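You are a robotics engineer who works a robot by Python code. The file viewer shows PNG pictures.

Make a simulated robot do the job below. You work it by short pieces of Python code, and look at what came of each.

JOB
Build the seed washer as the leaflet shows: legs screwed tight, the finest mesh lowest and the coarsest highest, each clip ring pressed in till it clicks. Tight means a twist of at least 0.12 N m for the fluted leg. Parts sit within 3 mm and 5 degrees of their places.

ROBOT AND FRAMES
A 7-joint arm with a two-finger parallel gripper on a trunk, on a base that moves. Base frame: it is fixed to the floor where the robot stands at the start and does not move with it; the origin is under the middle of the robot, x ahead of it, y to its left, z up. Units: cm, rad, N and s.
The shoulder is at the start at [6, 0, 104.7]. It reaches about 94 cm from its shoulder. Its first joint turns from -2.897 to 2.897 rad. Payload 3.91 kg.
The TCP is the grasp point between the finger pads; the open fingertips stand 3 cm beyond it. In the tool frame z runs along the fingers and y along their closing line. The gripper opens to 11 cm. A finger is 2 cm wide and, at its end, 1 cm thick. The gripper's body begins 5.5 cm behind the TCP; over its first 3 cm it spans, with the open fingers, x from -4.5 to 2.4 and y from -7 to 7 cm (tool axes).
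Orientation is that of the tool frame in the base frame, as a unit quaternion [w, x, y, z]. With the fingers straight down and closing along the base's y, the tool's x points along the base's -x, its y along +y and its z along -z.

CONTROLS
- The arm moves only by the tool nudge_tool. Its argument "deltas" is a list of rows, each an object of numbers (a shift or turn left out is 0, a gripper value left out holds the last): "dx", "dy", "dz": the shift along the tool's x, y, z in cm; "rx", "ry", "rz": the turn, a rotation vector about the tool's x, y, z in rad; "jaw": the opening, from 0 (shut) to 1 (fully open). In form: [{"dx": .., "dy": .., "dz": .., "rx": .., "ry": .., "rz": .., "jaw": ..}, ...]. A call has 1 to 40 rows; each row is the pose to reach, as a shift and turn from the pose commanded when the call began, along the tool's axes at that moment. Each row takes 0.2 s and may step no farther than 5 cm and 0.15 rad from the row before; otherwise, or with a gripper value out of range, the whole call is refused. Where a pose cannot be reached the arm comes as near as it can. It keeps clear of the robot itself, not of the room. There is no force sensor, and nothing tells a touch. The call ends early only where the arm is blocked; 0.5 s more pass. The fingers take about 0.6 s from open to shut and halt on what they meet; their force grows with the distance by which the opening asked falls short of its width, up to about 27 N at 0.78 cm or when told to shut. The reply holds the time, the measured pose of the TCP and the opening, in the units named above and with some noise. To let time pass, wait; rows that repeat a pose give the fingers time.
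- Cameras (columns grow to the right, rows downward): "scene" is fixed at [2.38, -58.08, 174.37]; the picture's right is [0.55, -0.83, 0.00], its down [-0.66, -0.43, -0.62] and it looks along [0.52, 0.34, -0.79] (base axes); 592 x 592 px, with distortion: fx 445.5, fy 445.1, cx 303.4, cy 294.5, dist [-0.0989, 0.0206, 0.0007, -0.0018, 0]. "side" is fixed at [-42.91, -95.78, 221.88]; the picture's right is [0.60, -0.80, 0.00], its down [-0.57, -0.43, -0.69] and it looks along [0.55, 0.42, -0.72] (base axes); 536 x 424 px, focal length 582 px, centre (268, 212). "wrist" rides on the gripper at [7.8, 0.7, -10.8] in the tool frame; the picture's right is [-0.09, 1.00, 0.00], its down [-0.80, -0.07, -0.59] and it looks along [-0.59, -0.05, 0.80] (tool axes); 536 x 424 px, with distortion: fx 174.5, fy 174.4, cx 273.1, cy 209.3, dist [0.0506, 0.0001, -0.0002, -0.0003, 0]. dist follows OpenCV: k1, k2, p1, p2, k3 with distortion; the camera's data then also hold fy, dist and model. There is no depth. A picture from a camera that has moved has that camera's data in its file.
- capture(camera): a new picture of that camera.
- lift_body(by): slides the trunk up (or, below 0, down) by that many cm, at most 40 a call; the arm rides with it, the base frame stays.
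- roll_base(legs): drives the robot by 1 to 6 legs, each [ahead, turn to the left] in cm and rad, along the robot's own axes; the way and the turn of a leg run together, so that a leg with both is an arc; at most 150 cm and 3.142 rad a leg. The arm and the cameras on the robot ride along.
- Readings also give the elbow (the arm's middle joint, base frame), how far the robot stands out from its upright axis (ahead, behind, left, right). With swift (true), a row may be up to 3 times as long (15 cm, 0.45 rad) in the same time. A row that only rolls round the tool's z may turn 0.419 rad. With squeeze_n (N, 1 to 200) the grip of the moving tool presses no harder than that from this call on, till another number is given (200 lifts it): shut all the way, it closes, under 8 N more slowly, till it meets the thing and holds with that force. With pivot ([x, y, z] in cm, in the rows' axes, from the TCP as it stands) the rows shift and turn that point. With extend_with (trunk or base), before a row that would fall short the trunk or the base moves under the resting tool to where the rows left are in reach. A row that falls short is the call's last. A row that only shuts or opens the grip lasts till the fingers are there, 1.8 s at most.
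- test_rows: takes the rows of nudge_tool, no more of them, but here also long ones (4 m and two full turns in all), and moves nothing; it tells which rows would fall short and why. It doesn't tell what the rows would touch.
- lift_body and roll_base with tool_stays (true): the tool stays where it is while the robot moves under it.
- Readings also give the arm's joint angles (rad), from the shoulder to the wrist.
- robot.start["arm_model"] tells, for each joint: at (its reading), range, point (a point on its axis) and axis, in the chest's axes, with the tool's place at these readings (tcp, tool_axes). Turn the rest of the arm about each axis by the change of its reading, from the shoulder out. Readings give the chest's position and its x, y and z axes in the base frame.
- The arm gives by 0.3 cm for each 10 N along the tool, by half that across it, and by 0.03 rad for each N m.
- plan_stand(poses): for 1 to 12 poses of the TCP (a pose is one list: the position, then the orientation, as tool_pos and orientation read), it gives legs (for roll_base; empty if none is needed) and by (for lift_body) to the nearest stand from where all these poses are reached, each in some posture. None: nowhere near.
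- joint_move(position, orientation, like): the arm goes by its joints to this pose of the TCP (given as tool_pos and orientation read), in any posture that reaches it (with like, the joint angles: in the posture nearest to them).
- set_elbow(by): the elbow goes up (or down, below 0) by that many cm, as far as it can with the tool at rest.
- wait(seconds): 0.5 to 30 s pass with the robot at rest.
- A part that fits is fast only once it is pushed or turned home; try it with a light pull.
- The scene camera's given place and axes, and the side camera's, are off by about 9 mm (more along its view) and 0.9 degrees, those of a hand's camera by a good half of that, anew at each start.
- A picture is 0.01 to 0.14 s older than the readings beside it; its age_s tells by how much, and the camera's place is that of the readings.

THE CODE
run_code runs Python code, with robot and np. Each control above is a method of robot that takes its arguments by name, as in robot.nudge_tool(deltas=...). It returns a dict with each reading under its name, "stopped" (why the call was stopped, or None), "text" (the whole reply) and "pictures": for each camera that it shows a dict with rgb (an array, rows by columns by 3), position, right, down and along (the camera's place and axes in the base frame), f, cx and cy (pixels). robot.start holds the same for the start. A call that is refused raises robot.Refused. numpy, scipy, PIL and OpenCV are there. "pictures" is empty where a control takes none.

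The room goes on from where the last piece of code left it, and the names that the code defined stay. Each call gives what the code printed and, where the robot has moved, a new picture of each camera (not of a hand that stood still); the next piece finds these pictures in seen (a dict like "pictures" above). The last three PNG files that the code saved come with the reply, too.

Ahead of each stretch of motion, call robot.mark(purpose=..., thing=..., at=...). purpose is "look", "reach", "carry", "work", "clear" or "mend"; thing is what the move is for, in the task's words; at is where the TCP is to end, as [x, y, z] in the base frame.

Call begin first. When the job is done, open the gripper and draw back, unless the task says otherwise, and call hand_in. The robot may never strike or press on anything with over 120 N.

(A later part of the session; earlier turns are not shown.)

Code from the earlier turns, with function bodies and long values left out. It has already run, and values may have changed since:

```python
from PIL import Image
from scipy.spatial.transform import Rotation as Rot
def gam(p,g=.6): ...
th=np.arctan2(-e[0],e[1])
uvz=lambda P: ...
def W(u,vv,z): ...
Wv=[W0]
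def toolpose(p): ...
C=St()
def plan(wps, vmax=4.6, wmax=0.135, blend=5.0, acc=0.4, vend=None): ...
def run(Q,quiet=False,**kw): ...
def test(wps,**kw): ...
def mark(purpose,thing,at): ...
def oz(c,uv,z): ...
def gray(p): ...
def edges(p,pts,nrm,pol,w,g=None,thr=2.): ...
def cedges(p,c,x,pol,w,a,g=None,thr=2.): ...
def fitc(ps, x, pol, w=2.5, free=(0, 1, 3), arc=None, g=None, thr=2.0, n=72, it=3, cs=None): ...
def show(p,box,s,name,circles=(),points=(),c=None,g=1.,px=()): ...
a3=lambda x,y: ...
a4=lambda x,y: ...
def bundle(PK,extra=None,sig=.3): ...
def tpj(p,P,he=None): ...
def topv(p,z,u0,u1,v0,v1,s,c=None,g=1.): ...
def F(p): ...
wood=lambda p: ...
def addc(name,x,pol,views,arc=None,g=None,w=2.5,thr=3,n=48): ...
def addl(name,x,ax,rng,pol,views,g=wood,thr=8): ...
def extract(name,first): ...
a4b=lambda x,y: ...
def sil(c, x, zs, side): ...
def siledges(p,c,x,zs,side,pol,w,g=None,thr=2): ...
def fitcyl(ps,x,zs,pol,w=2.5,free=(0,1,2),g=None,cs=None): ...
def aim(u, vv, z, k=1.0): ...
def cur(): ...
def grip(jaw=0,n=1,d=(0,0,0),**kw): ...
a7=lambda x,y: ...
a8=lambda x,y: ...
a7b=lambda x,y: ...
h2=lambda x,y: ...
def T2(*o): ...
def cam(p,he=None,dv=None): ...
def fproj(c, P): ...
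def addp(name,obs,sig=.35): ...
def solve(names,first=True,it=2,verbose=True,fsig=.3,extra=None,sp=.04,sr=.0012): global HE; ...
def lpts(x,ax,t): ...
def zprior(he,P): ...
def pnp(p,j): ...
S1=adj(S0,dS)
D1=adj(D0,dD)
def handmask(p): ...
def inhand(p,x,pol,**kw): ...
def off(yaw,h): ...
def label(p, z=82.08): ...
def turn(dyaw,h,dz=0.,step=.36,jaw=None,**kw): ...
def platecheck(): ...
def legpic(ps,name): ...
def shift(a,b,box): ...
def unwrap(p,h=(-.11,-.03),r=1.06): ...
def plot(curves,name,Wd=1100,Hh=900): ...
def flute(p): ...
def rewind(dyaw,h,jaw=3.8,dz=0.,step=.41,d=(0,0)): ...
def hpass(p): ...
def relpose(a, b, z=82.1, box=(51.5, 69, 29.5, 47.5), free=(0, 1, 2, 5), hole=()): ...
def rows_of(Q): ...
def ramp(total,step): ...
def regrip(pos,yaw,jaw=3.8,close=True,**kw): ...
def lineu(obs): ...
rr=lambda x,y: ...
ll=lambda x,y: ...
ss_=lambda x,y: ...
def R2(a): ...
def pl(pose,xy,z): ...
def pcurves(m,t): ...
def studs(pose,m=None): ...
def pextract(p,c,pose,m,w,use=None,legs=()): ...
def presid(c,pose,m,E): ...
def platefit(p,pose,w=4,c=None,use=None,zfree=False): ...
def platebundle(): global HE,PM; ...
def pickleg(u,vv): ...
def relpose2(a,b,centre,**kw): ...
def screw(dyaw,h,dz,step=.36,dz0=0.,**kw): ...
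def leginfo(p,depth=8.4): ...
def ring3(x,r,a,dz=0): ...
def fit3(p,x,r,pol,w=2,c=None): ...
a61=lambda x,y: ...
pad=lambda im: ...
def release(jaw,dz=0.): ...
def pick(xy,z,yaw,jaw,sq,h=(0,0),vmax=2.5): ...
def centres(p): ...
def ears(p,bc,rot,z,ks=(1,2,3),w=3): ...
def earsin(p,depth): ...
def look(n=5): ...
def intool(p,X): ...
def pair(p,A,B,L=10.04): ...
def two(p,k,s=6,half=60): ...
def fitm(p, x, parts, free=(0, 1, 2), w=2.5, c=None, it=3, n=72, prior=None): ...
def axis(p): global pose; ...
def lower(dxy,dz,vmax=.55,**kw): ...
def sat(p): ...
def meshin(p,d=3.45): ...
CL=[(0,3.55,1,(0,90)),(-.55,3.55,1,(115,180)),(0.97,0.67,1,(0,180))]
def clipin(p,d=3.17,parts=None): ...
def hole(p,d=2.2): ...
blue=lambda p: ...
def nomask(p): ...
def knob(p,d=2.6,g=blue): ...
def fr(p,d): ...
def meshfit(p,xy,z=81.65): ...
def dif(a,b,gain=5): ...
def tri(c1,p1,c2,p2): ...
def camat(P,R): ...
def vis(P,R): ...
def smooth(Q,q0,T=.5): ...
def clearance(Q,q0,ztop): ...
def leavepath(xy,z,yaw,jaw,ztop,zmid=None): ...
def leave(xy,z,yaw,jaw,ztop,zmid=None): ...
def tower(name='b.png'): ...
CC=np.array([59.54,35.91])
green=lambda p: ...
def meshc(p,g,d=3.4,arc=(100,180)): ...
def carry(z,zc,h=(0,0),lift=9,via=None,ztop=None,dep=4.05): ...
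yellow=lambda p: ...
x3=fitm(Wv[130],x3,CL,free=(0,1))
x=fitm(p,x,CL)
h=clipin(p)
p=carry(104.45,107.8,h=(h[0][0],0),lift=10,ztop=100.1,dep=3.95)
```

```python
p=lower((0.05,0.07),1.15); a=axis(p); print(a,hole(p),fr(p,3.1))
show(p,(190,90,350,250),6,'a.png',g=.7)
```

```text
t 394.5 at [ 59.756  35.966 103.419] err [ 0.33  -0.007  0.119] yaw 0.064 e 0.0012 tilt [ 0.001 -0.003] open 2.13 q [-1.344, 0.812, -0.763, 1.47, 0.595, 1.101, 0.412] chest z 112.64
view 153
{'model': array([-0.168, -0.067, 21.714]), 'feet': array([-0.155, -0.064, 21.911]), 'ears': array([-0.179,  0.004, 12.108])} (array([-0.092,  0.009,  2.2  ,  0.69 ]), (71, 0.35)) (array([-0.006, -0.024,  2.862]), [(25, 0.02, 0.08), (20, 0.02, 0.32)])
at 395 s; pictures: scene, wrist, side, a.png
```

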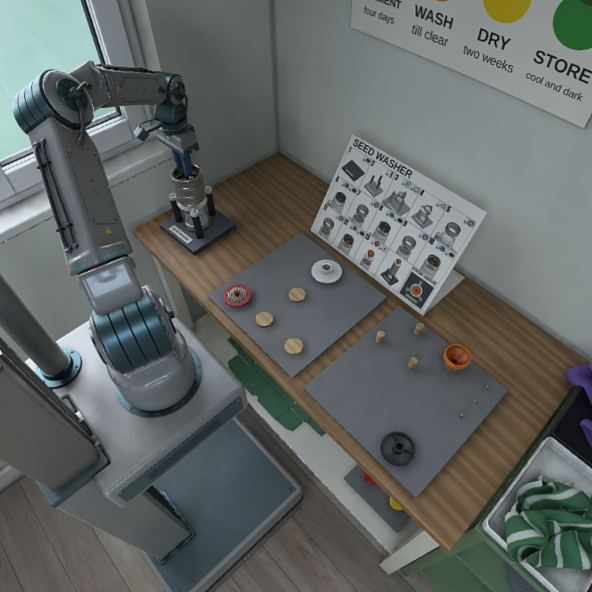

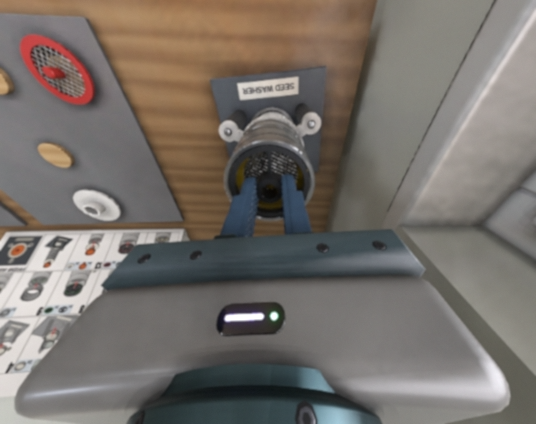

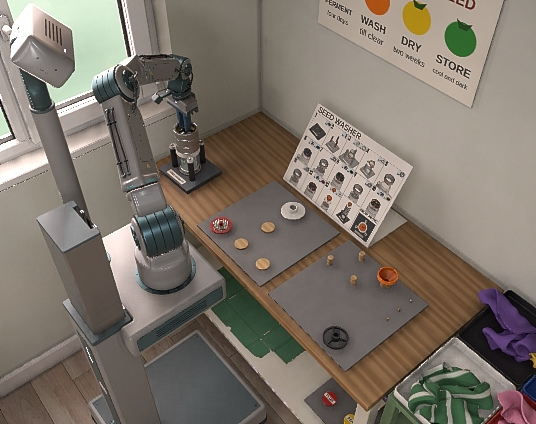

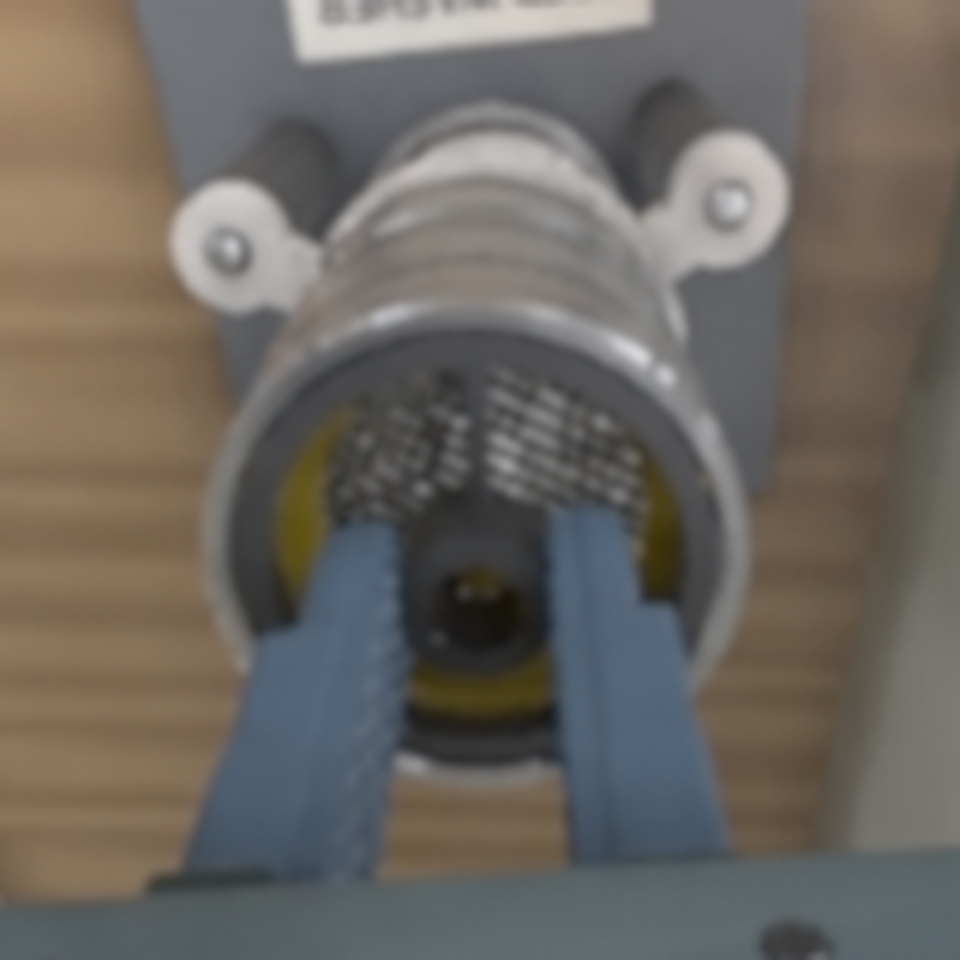

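```python
mark('work','clip ring',(CC[0],CC[1],102.2))
z0=cur()[2]-1.12
p=lower((-0.05,0.0),2.12,vmax=.45); a1=axis(p); f1=fr(p,1.9); print(a1,f1,knob(p,2.6,yellow))
if abs(f1[0][2]-1.82)<.15:
    q=cur(); run([np.r_[q[:2],z,q[3:]] for z in (z0-.4,z0+.1,z0+.38)]); p=look(10); print(axis(p),fr(p,2.0),knob(p,2.6,yellow))
show(p,(190,90,350,250),6,'a.png',g=.7)
```

```text
t 395.9 at [ 59.844  35.787 102.249] err [ 0.368 -0.189  1.069] yaw 0.064 e 0.0018 tilt [0.003 0.   ] open 2.13 q [-1.344, 0.836, -0.766, 1.473, 0.621, 1.086, 0.393] chest z 112.8
view 154
{'model': array([-0.045, -0.088, 20.532]), 'feet': array([-0.012, -0.109, 20.714]), 'ears': array([-0.076, -0.011, 10.978])} (array([-0.051,  0.024,  1.896]), [(28, 0.02, 0.23), (20, -0.06, 0.22)]) (array([0.052, 0.056, 2.369, 0.55 ]), (36, 0.07))
t 396.8 at [ 59.668  36.065 102.744] err [0.192 0.089 0.184] yaw 0.064 e -0.0007 tilt [ 0.003 -0.003] open 2.13 q [-1.349, 0.826, -0.77, 1.475, 0.613, 1.093, 0.4] chest z 112.65
view 155
{'model': array([-0.145, -0.095, 21.031]), 'feet': array([-0.12 , -0.107, 21.16 ]), 'ears': array([-0.155, -0.028, 11.325])} (array([-0.038,  0.017,  1.877]), [(28, -0.03, 0.19), (20, -0.04, 0.2)]) (array([0.053, 0.062, 2.373, 0.55 ]), (36, 0.07))
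at 397 s; pictures: scene, wrist, side, a.png
```

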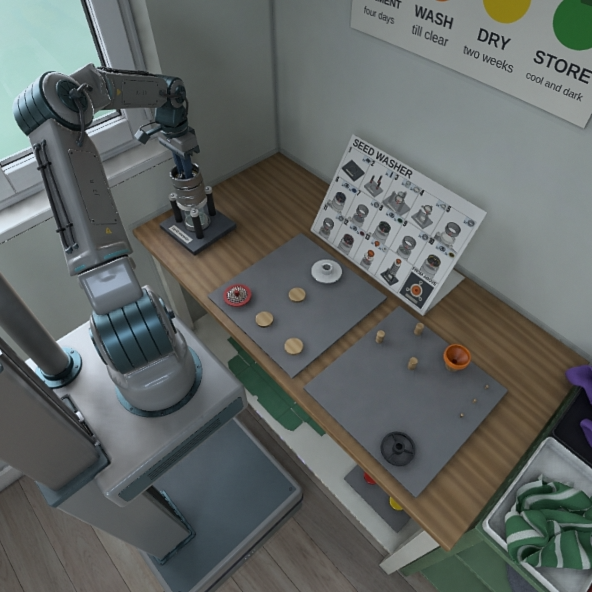

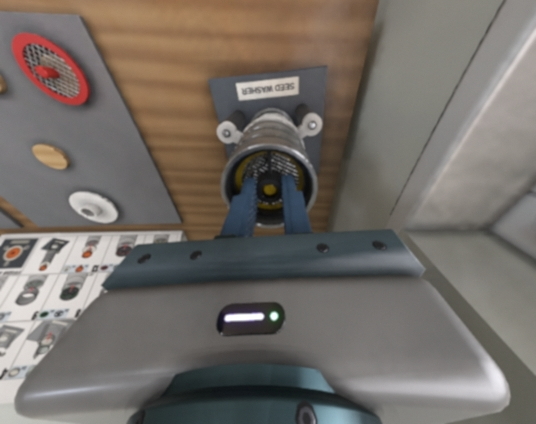

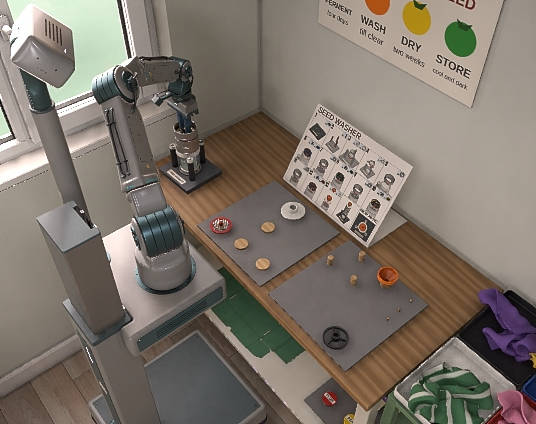

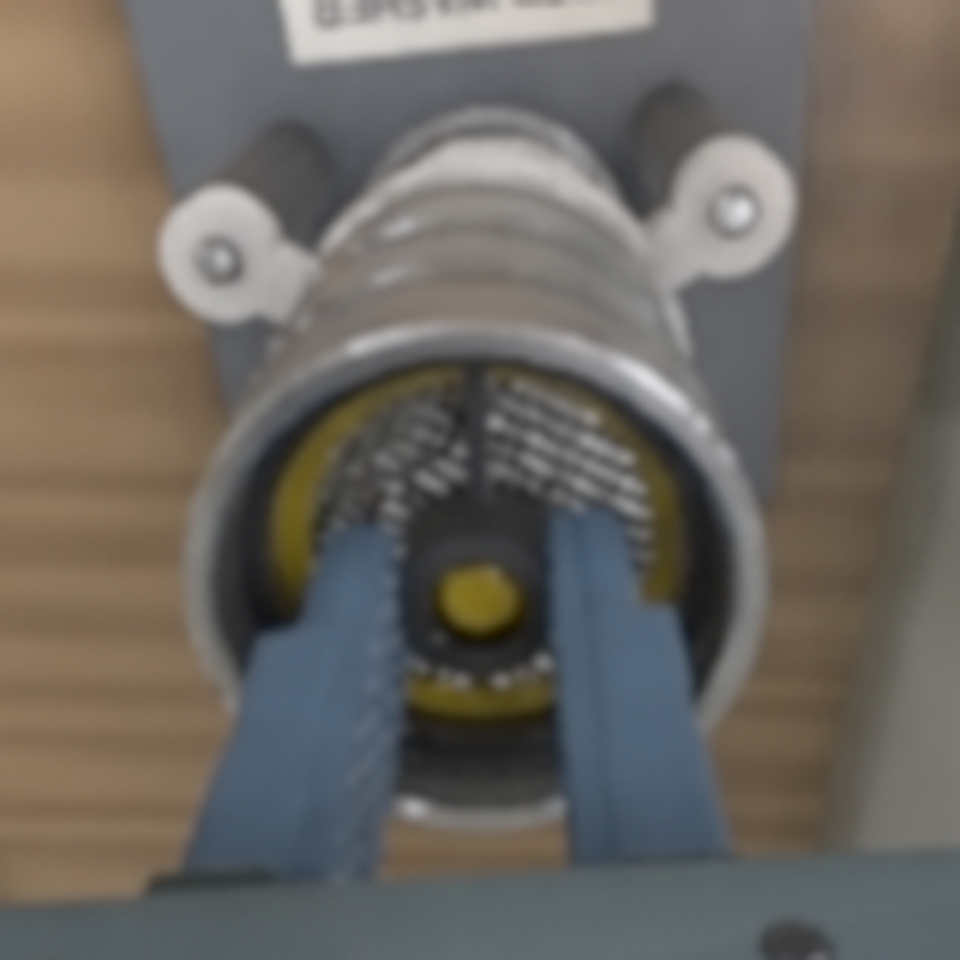

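```python
p=lower((-0.04,-0.03),0.55,vmax=.3); print(axis(p),fr(p,1.9))
mark('clear','clip ring',(CC[0],CC[1],110))
release(3.2,0.15); p=look(6); print(axis(p),fr(p,1.9))
q=cur(); wps=[(q[0],q[1],110.1),(46,30,110,-.4),(27,28,106,-1.5)]
Q=plan(wps,blend=[2.5,8]); print(clearance(Q,q,100.1)); test(wps,blend=[2.5,8])
c=cam(Wv[105])
def tri2(c1,p1,c2,p2): return tri(c1,p1,c2,p2).round(1)
print('shelf front right',tri2(c,(198/2.5,282/2.5),S1,(820/2,1050/2)))
for nm,px,z in (('base FL',(612/2.5,238/2.5),20),('left leg foot',(772/2.5,262/2.5),0),('right leg foot',(280/2.5,262/2.5),0),('skirting',(812/2.5,100/2.5),0)): print(nm,oz(c,np.array(px),z).round(1))
print('robot',uvz(np.r_[C.r['robot x, y, heading'][:2],0]))
```

```text
t 397.9 at [ 59.621  35.878 102.268] err [ 0.103 -0.071  0.258] yaw 0.064 e 0.0007 tilt [0.001 0.001] open 2.13 q [-1.344, 0.829, -0.764, 1.48, 0.616, 1.082, 0.394] chest z 112.67
view 156
{'model': array([-0.048, -0.03 , 20.554]), 'feet': array([-0.015, -0.043, 20.708]), 'ears': array([-0.073,  0.031, 10.986])} (array([-0.044,  0.017,  1.884]), [(28, -0.01, 0.12), (20, -0.02, 0.2)])
view 157
{'model': array([-0.041, -0.03 , 20.552]), 'feet': array([-0.009, -0.037, 20.713]), 'ears': array([-0.062,  0.04 , 10.976])} (array([-0.039,  0.019,  1.904]), [(28, -0.0, 0.15), (18, -0.04, 0.23)])
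2.73
15 every row is in reach
shelf front right [ 52.  -60.4  27.3]
base FL [[41.4 12.1 20. ]]
left leg foot [[48.2 44.7  0. ]]
right leg foot [[ 47.2 -64.6   0. ]]
skirting [[23.3 49.4  0. ]]
robot [17.014 -9.009  0.   ]
at 399 s; pictures: scene, wrist, side
```

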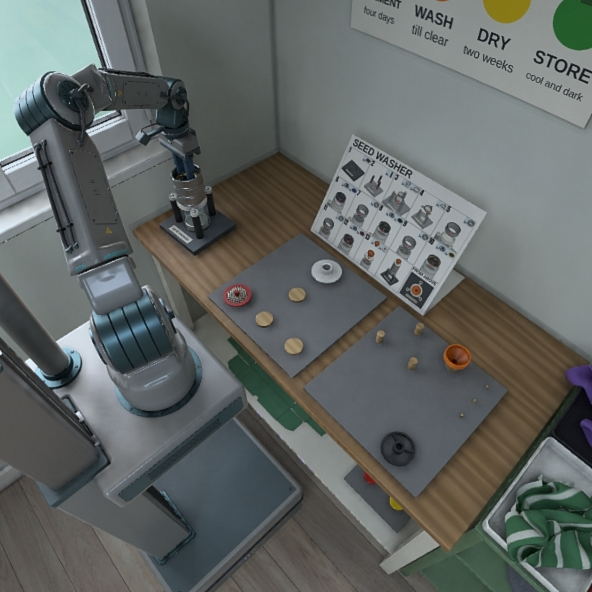

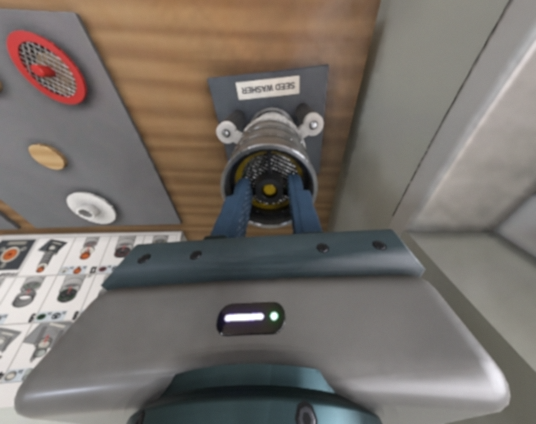

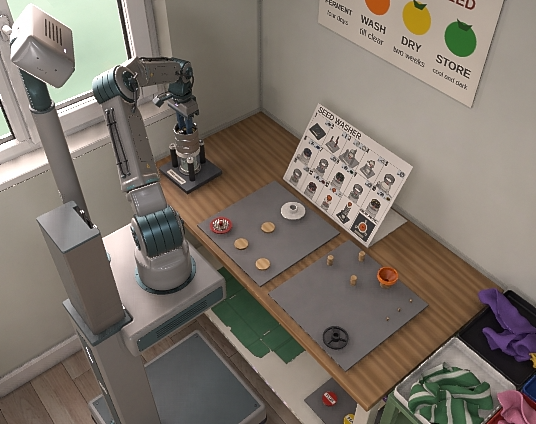

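```python
mark('mend','fallen frame',(27,28,106))
run(Q); p=look(16); print(uvz(np.array(C.r['elbow'])),C.r['stands out'])
Image.fromarray(gam(p,.6)).resize((1340,1060),Image.LANCZOS).save('a.png')
```

```text
t 402.5 at [ 27.131  28.184 106.256] err [0.131 0.184 0.256] yaw -1.500 e -0.0005 tilt [0.003 0.001] open 3.25 q [-2.257, 0.274, -0.916, 2.201, 0.302, 0.792, 2.653] chest z 112.63
view 158
[ 16.532   2.668 148.68 ] [25.0, 25.3, 47.3, 25.8]
at 402 s; pictures: scene, wrist, side, a.png
```

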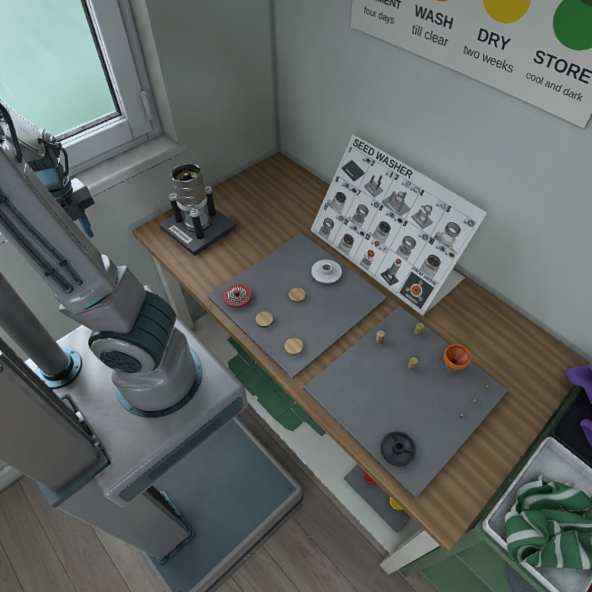

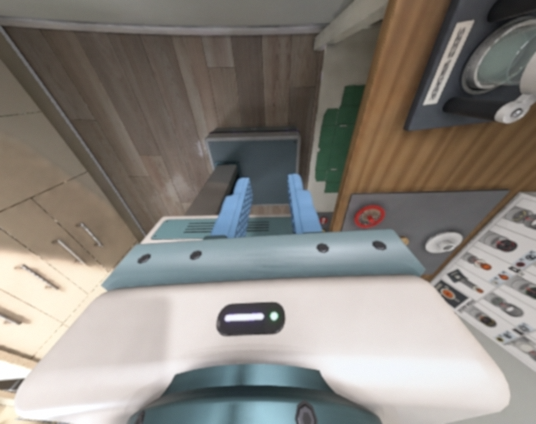

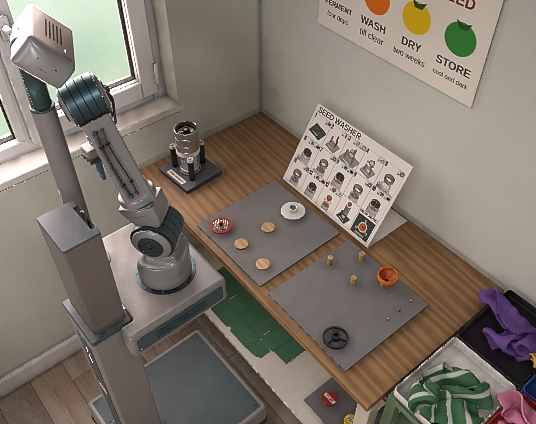

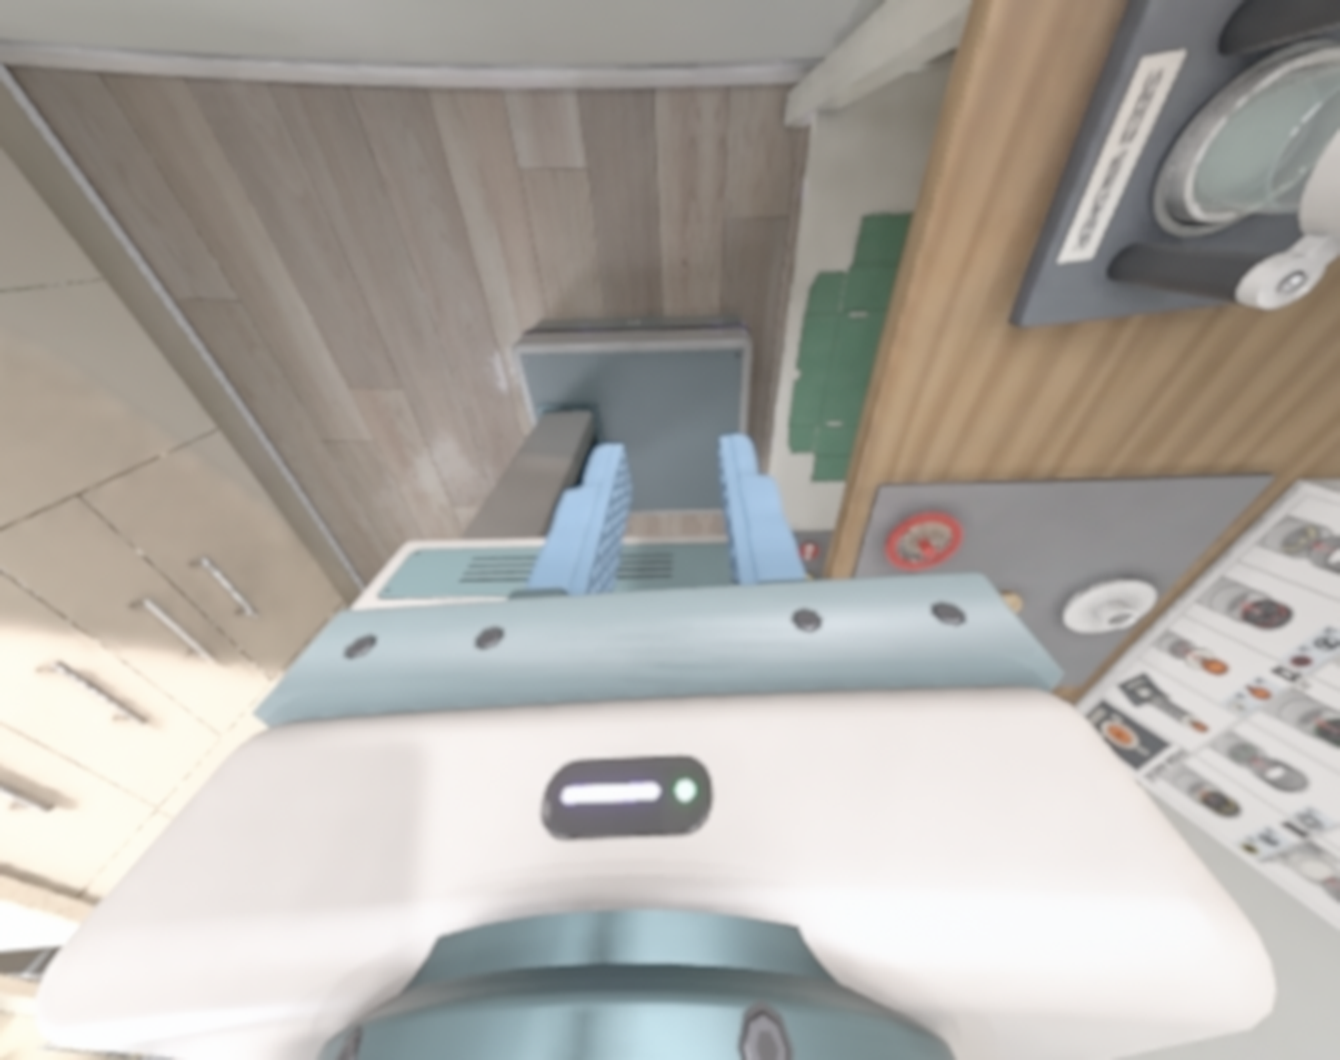

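```python
c=cam(Wv[158]); c5=cam(Wv[105])
for nm,px,z in (('cabinet foot L',(12,68),0),('cabinet foot mid',(200,345),0),('cabinet foot R',(355,590),0),('leg foot',(787,122),0),('skirt',(500,88),0),('base rear L',(520,333),0),('base front L',(748,326),0)):
    print(nm,oz(c,np.array(px)/2.5,z).round(1))
print('chest FR top',tri2(S1,(488/2,790/2),D1,(563/2.5,698/2.5)))
for z in (15,18,21,24,27): print(z,oz(c,np.array([(812,135),(790,330),(768,470)])/2.5,z)[:,0].round(1),oz(c5,np.array([(780,279),(500,281),(205,283)])/2.5,z)[:,0].round(1),oz(S1,np.array([(560,880),(740,1060)])/2,z)[:,0].round(1))
print(robot.start['arm_model'])
```

```text
cabinet foot L [[-90.1  49.5   0. ]]
cabinet foot mid [[-92.1   4.5   0. ]]
cabinet foot R [[-96.1 -81.2   0. ]]
leg foot [[47.5 44.6  0. ]]
skirt [[-6.6 49.7  0. ]]
base rear L [[-14.   8.   0.]]
base front L [[42.8  8.8  0. ]]
chest FR top [ 31.  -25.4 101.7]
15 [49.4 50.  48.9] [49.3 48.5 49.2] [48.3 49.7]
18 [48.8 49.4 48.2] [48.9 48.1 48.8] [47.7 49.1]
21 [48.1 48.7 47.6] [48.5 47.7 48.4] [47.1 48.4]
24 [47.5 48.1 47. ] [48.  47.3 47.9] [46.4 47.8]
27 [46.9 47.4 46.4] [47.6 46.9 47.5] [45.8 47.1]
{'at': [0.17488, -0.15708, -0.81088, 2.27155, -0.13683, 0.98314, -0.90338], 'range': [[-2.86234, 2.86234], [-1.46608, 2.05949], [-2.56563, 2.56563], [0.03491, 2.56563], [-2.86234, 2.86234], [-2.00713, 2.00713], [-3.00197, 3.00197]], 'point': [[6.0, 0.0, -15.99], [6.0, 0.0, 0.01], [4.25, 0.31, 11.27], [2.2, -2.11, 37.95], [8.85, -11.38, 34.85], [21.11, -26.94, 21.66], [21.11, -26.94, 14.66]], 'axis': [[0.0, 0.0, -1.0], [0.1741, 0.9847, 0.0], [-0.1541, 0.0272, 0.9877], [0.825, 0.5537, 0.1134], [0.515, -0.6537, -0.5544], [0.7855, 0.6189, 0.0], [-0.0001, 0.0, -1.0]], 'slides': [False, False, False, False, False, False, False], 'tcp': [21.11, -26.94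, 1.16], 'tool_axes': [[-1.0, 0.0001, 0.0001], [0.0001, 1.0, 0.0], [-0.0001, 0.0, -1.0]]}
at 402 s; pictures: none, as the robot has not moved
```

```python
HOME=list(C.r['robot x, y, heading']); QH=list(C.r['joint angles'])
def Rg(yaw,pitch=0,roll=0): return Rot.from_rotvec([0,0,th+yaw]).as_matrix()@Rot.from_rotvec([0,-pitch,0]).as_matrix()@np.diag([-1.,1,-1])@Rot.from_rotvec([0,0,roll]).as_matrix()
def sync(r):
    C.r=r; p=robot.capture(camera='wrist')['pictures']['wrist']; C.p,C.R=toolpose(p); C.m=uvz(C.p)
    print('t',r['t'],'stopped',r['stopped'],'tcp',C.m.round(1),'robot',uvz(np.r_[r['robot x, y, heading'][:2],0]).round(1),round(r['robot x, y, heading'][2]-th,3),'elbow',uvz(np.array(r['elbow'])).round(1),'chest z',r['chest position'][2],'q',r['joint angles'])
mark('mend','fallen frame',(-18,28,106))
sync(robot.roll_base(legs=[[-45,0]])); p=look(12)
Image.fromarray(gam(p,.6)).resize((1340,1060),Image.LANCZOS).save('a.png')
```

```text
t 405.9 stopped None tcp [-18.5  27.8 106.2] robot [-29.1  -9.4   0. ] 0.014 elbow [-28.    1.9 148.9] chest z 112.57 q [-2.218, 0.262, -0.871, 2.203, 0.279, 0.787, 2.674]
view 159
at 406 s; pictures: scene, wrist, side, a.png
```

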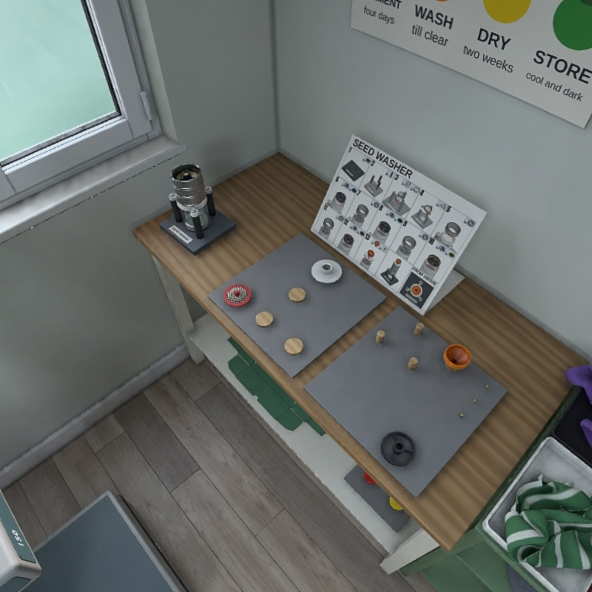

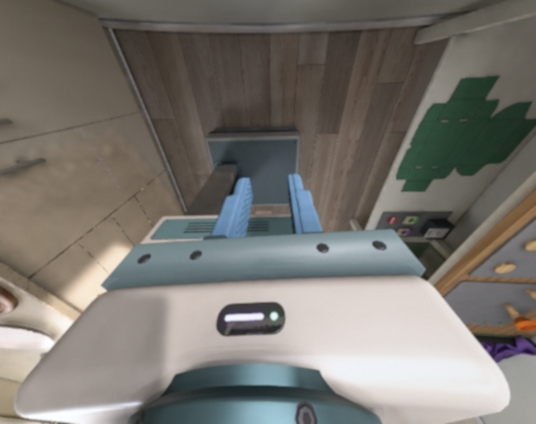

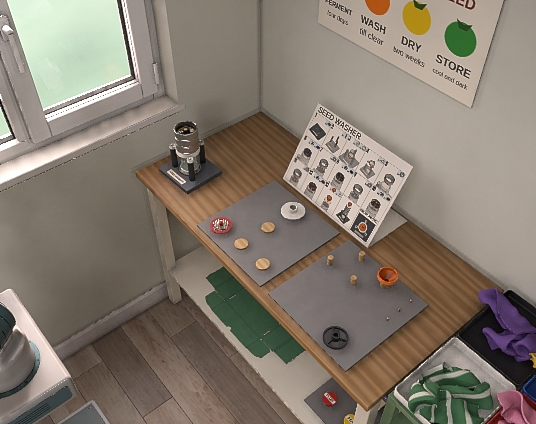

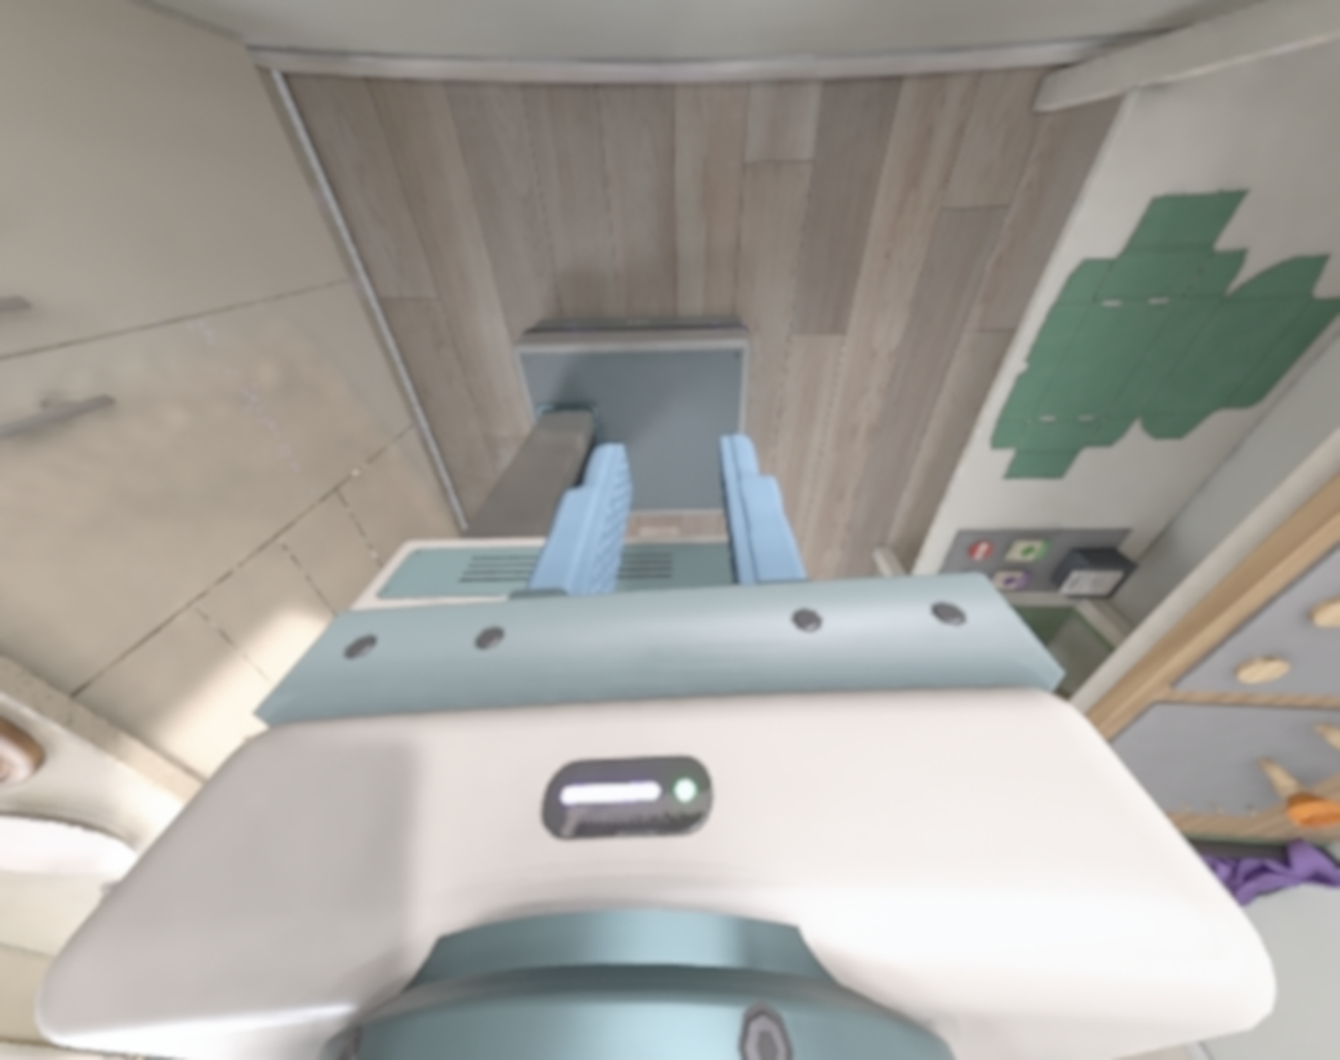

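```python
from scipy.spatial.transform import Slerp
def gplan(poses,vmax=4.4,wmax=.13,blend=5.,acc=.4):
    # poses: ((u,v,z),R,jaw); None keeps the last
    P=[uvz(C.p)];Rs=[C.R];J=[C.jaw]
    for x,R,j in poses: P.append(P[-1] if x is None else np.array(x,float)); Rs.append(Rs[-1] if R is None else R); J.append(J[-1] if j is None else j)
    P=np.c_[np.array(P),np.arange(len(P))]; sl=Slerp(np.arange(len(P)),Rot.from_matrix(np.array(Rs))); D=[P[0]]
    def line(a,b): D.extend(a+(b-a)*t for t in np.linspace(0,1,80)[1:])
    for i in range(1,len(P)-1):
        la=np.linalg.norm((P[i]-P[i-1])[:3])+1e-6; lb=np.linalg.norm((P[i+1]-P[i])[:3])+1e-6; b=blend[i-1] if hasattr(blend,'__len__') else blend
        a=P[i]+(P[i-1]-P[i])*min(b/la,.5); c=P[i]+(P[i+1]-P[i])*min(b/lb,.5)
        line(D[-1],a); D.extend((1-t)**2*a+2*t*(1-t)*P[i]+t*t*c for t in np.linspace(0,1,40)[1:])
    line(D[-1],P[-1]); D=np.array(D); D[:,3]=np.clip(D[:,3],0,len(P)-1); RR=sl(D[:,3])
    m=np.maximum(np.linalg.norm(np.diff(D[:,:3],axis=0),axis=1)/vmax,(RR[:-1].inv()*RR[1:]).magnitude()/wmax)
    s=np.r_[0,np.cumsum(m+1e-9)]; L=s[-1]; n=1
    while True:
        k=np.arange(n); sp=np.minimum(1,np.minimum((k+1)*acc,(n-k)*acc))
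        if sp.sum()>=L: break
        n+=1
    ss=np.cumsum(sp)*L/sp.sum(); X=np.array([np.interp(ss,s,D[:,j]) for j in range(4)]).T
    return [(x[:3],sl(min(x[3],len(P)-1)).as_matrix(),float(np.interp(x[3],np.arange(len(P)),J))) for x in X]
def grows(G):
    rows=[]
    for x,R,j in G:
        d=C.R.T@(W(*x)-C.p); rv=Rot.from_matrix(C.R.T@R).as_rotvec()
        rows.append(dict(dx=float(d[0]),dy=float(d[1]),dz=float(d[2]),rx=float(rv[0]),ry=float(rv[1]),rz=float(rv[2]),jaw=float(np.clip(j/11,0,1))))
    return rows
def gtest(G): print(len(G),robot.test_rows(deltas=grows(G[:40]))['text'])
def grun(G,**kw):
    for i in range(0,len(G),40):
        g=G[i:i+40]; r=robot.nudge_tool(deltas=grows(g),**kw); sync(r); C.jaw=g[-1][2]
        if r['stopped']: print(r['text']); raise RuntimeError('stopped')
        C.err=C.m-g[-1][0]; e=Rot.from_matrix(C.R.T@g[-1][1]).magnitude(); print('err',C.err,round(e,3),'open',r['opening'])
        if np.linalg.norm(C.err)<1.5: C.p,C.R=W(*g[-1][0]),g[-1][1]
        else: print(r['text']); raise RuntimeError('short')
G=gplan([((8,18,95),Rg(-.7,.3),None),((20,-3,62),Rg(0,.95),None)],blend=15); gtest(G)
```

```text
18 would fall short: row 18 (row 18: the arm would meet the robot's body; short by 1.4 cm and 0.035 rad; another posture of the arm reaches the last pose; with extend_with the robot looks for a place from which the rows are in reach)
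at 406 s; pictures: scene, wrist, side
```

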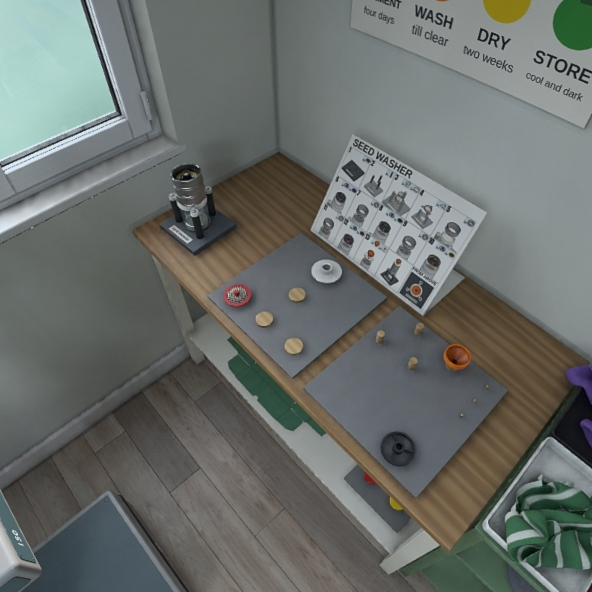

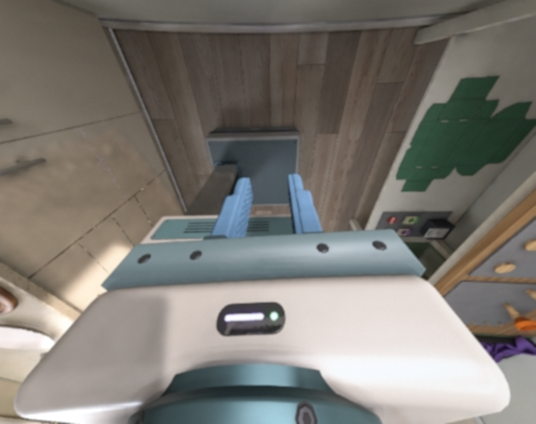

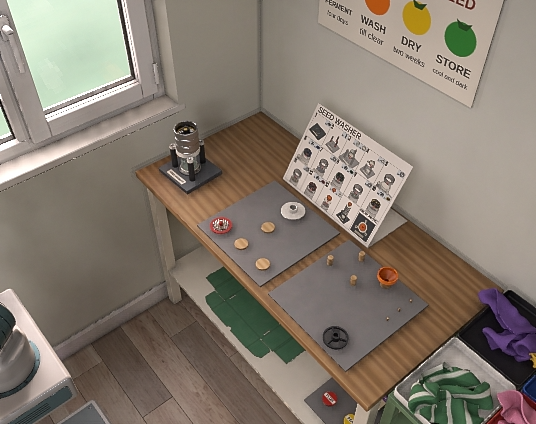

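```python
G=gplan([((10,18,97),Rg(-.7,.3),None),((27,-3,70),Rg(0,.95),None)],blend=15); t=robot.test_rows(deltas=grows(G))['text']; print(t)
if 'every row' in t:
    mark('mend','fallen frame',(27,-3,17))
    grun(G); p=look(6)
    sync(robot.lift_body(by=-40)); p1=look(10)
    Image.fromarray(gam(p1,.5)).resize((1340,1060),Image.LANCZOS).save('a.png')
```

```text
every row is in reach
t 409.9 stopped None tcp [27.1 -3.2 70. ] robot [-29.1  -9.4   0. ] 0.014 elbow [ -1.4  21.2 104.7] chest z 112.32 q [-1.014, 1.705, -0.75, 2.012, 0.188, -0.972, 1.154]
err [ 0.085 -0.159  0.048] 0.006 open 3.25
view 160
t 415.1 stopped None tcp [27.  -3.1 30.1] robot [-29.1  -9.4   0. ] 0.014 elbow [-1.9 21.3 64.4] chest z 72.95 q [-1.021, 1.724, -0.75, 2.0, 0.199, -0.965, 1.164]
view 161
at 415 s; pictures: scene, wrist, side, a.png
```

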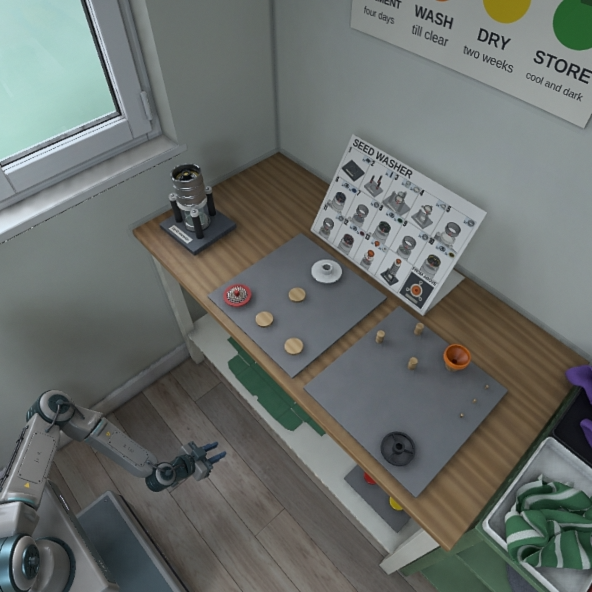

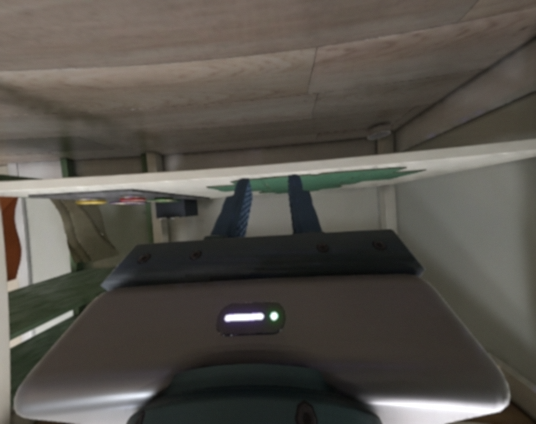

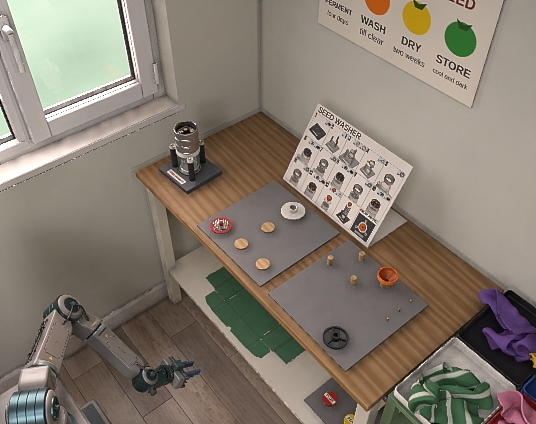

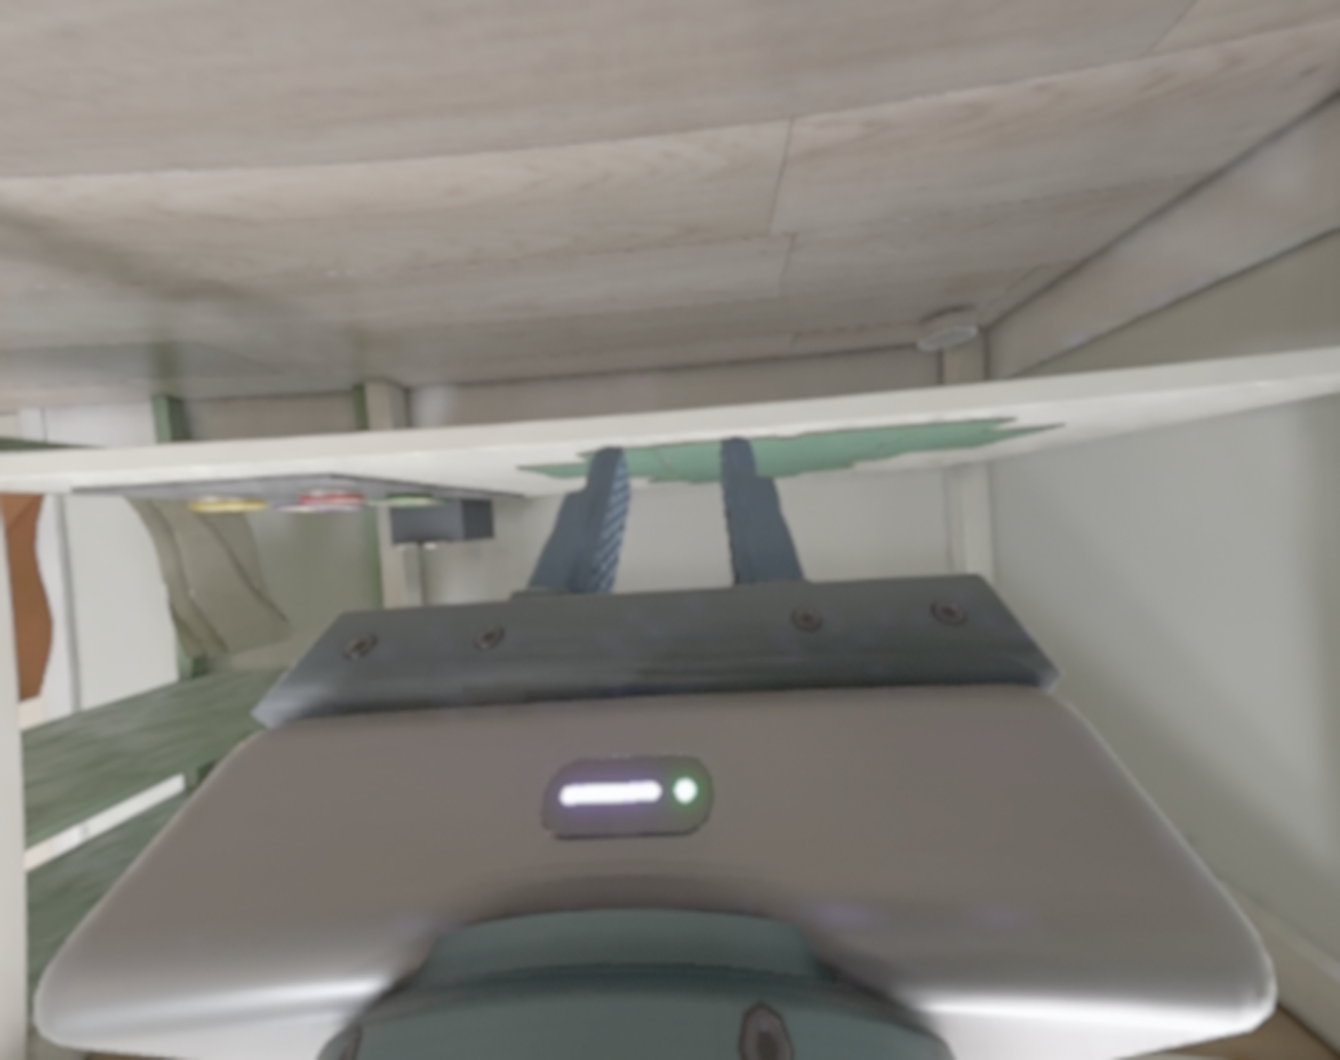

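```python
p=look(40); c=cam(p); print(uvz(c['position']))
im=Image.fromarray(gam(p,.5)).crop((340,100,430,175)).resize((1080,900),Image.LANCZOS); im.save('a.png')
a=gam(p,.5).astype(float)[105:160,350:410]; a=(a-a.min())/(a.max()-a.min())*255; Image.fromarray(a.astype(np.uint8)).resize((1080,990),Image.BICUBIC).save('b.png')
Image.fromarray(gam(Wv[160],.5)).resize((1340,1060),Image.LANCZOS).save('c.png')
for nm,px,z in (('frame bottom near',(950,309),0),('frame top centre',(947,338),3.15),('leg foot R corner',(985,330),0),('back skirt foot',(650,368),0),('left skirt foot',(1200,185),0),('left skirt foot2',(1330,98),0),('right rear leg',(385,380),0)):
    print(nm,oz(c,np.array(px)/2.5,z).round(1))
```

```text
view 162
[13.878 -1.956 30.071]
frame bottom near [[89.8 38.8  0. ]]
frame top centre [[93.8 40.3  3.1]]
leg foot R corner [[101.1  50.7   0. ]]
back skirt foot [[104.  -12.2  -0. ]]
left skirt foot [[66.5 50.1  0. ]]
left skirt foot2 [[57.7 50.   0. ]]
right rear leg [[ 99.7 -64.4   0. ]]
at 415 s; pictures: a.png, b.png, c.png
```

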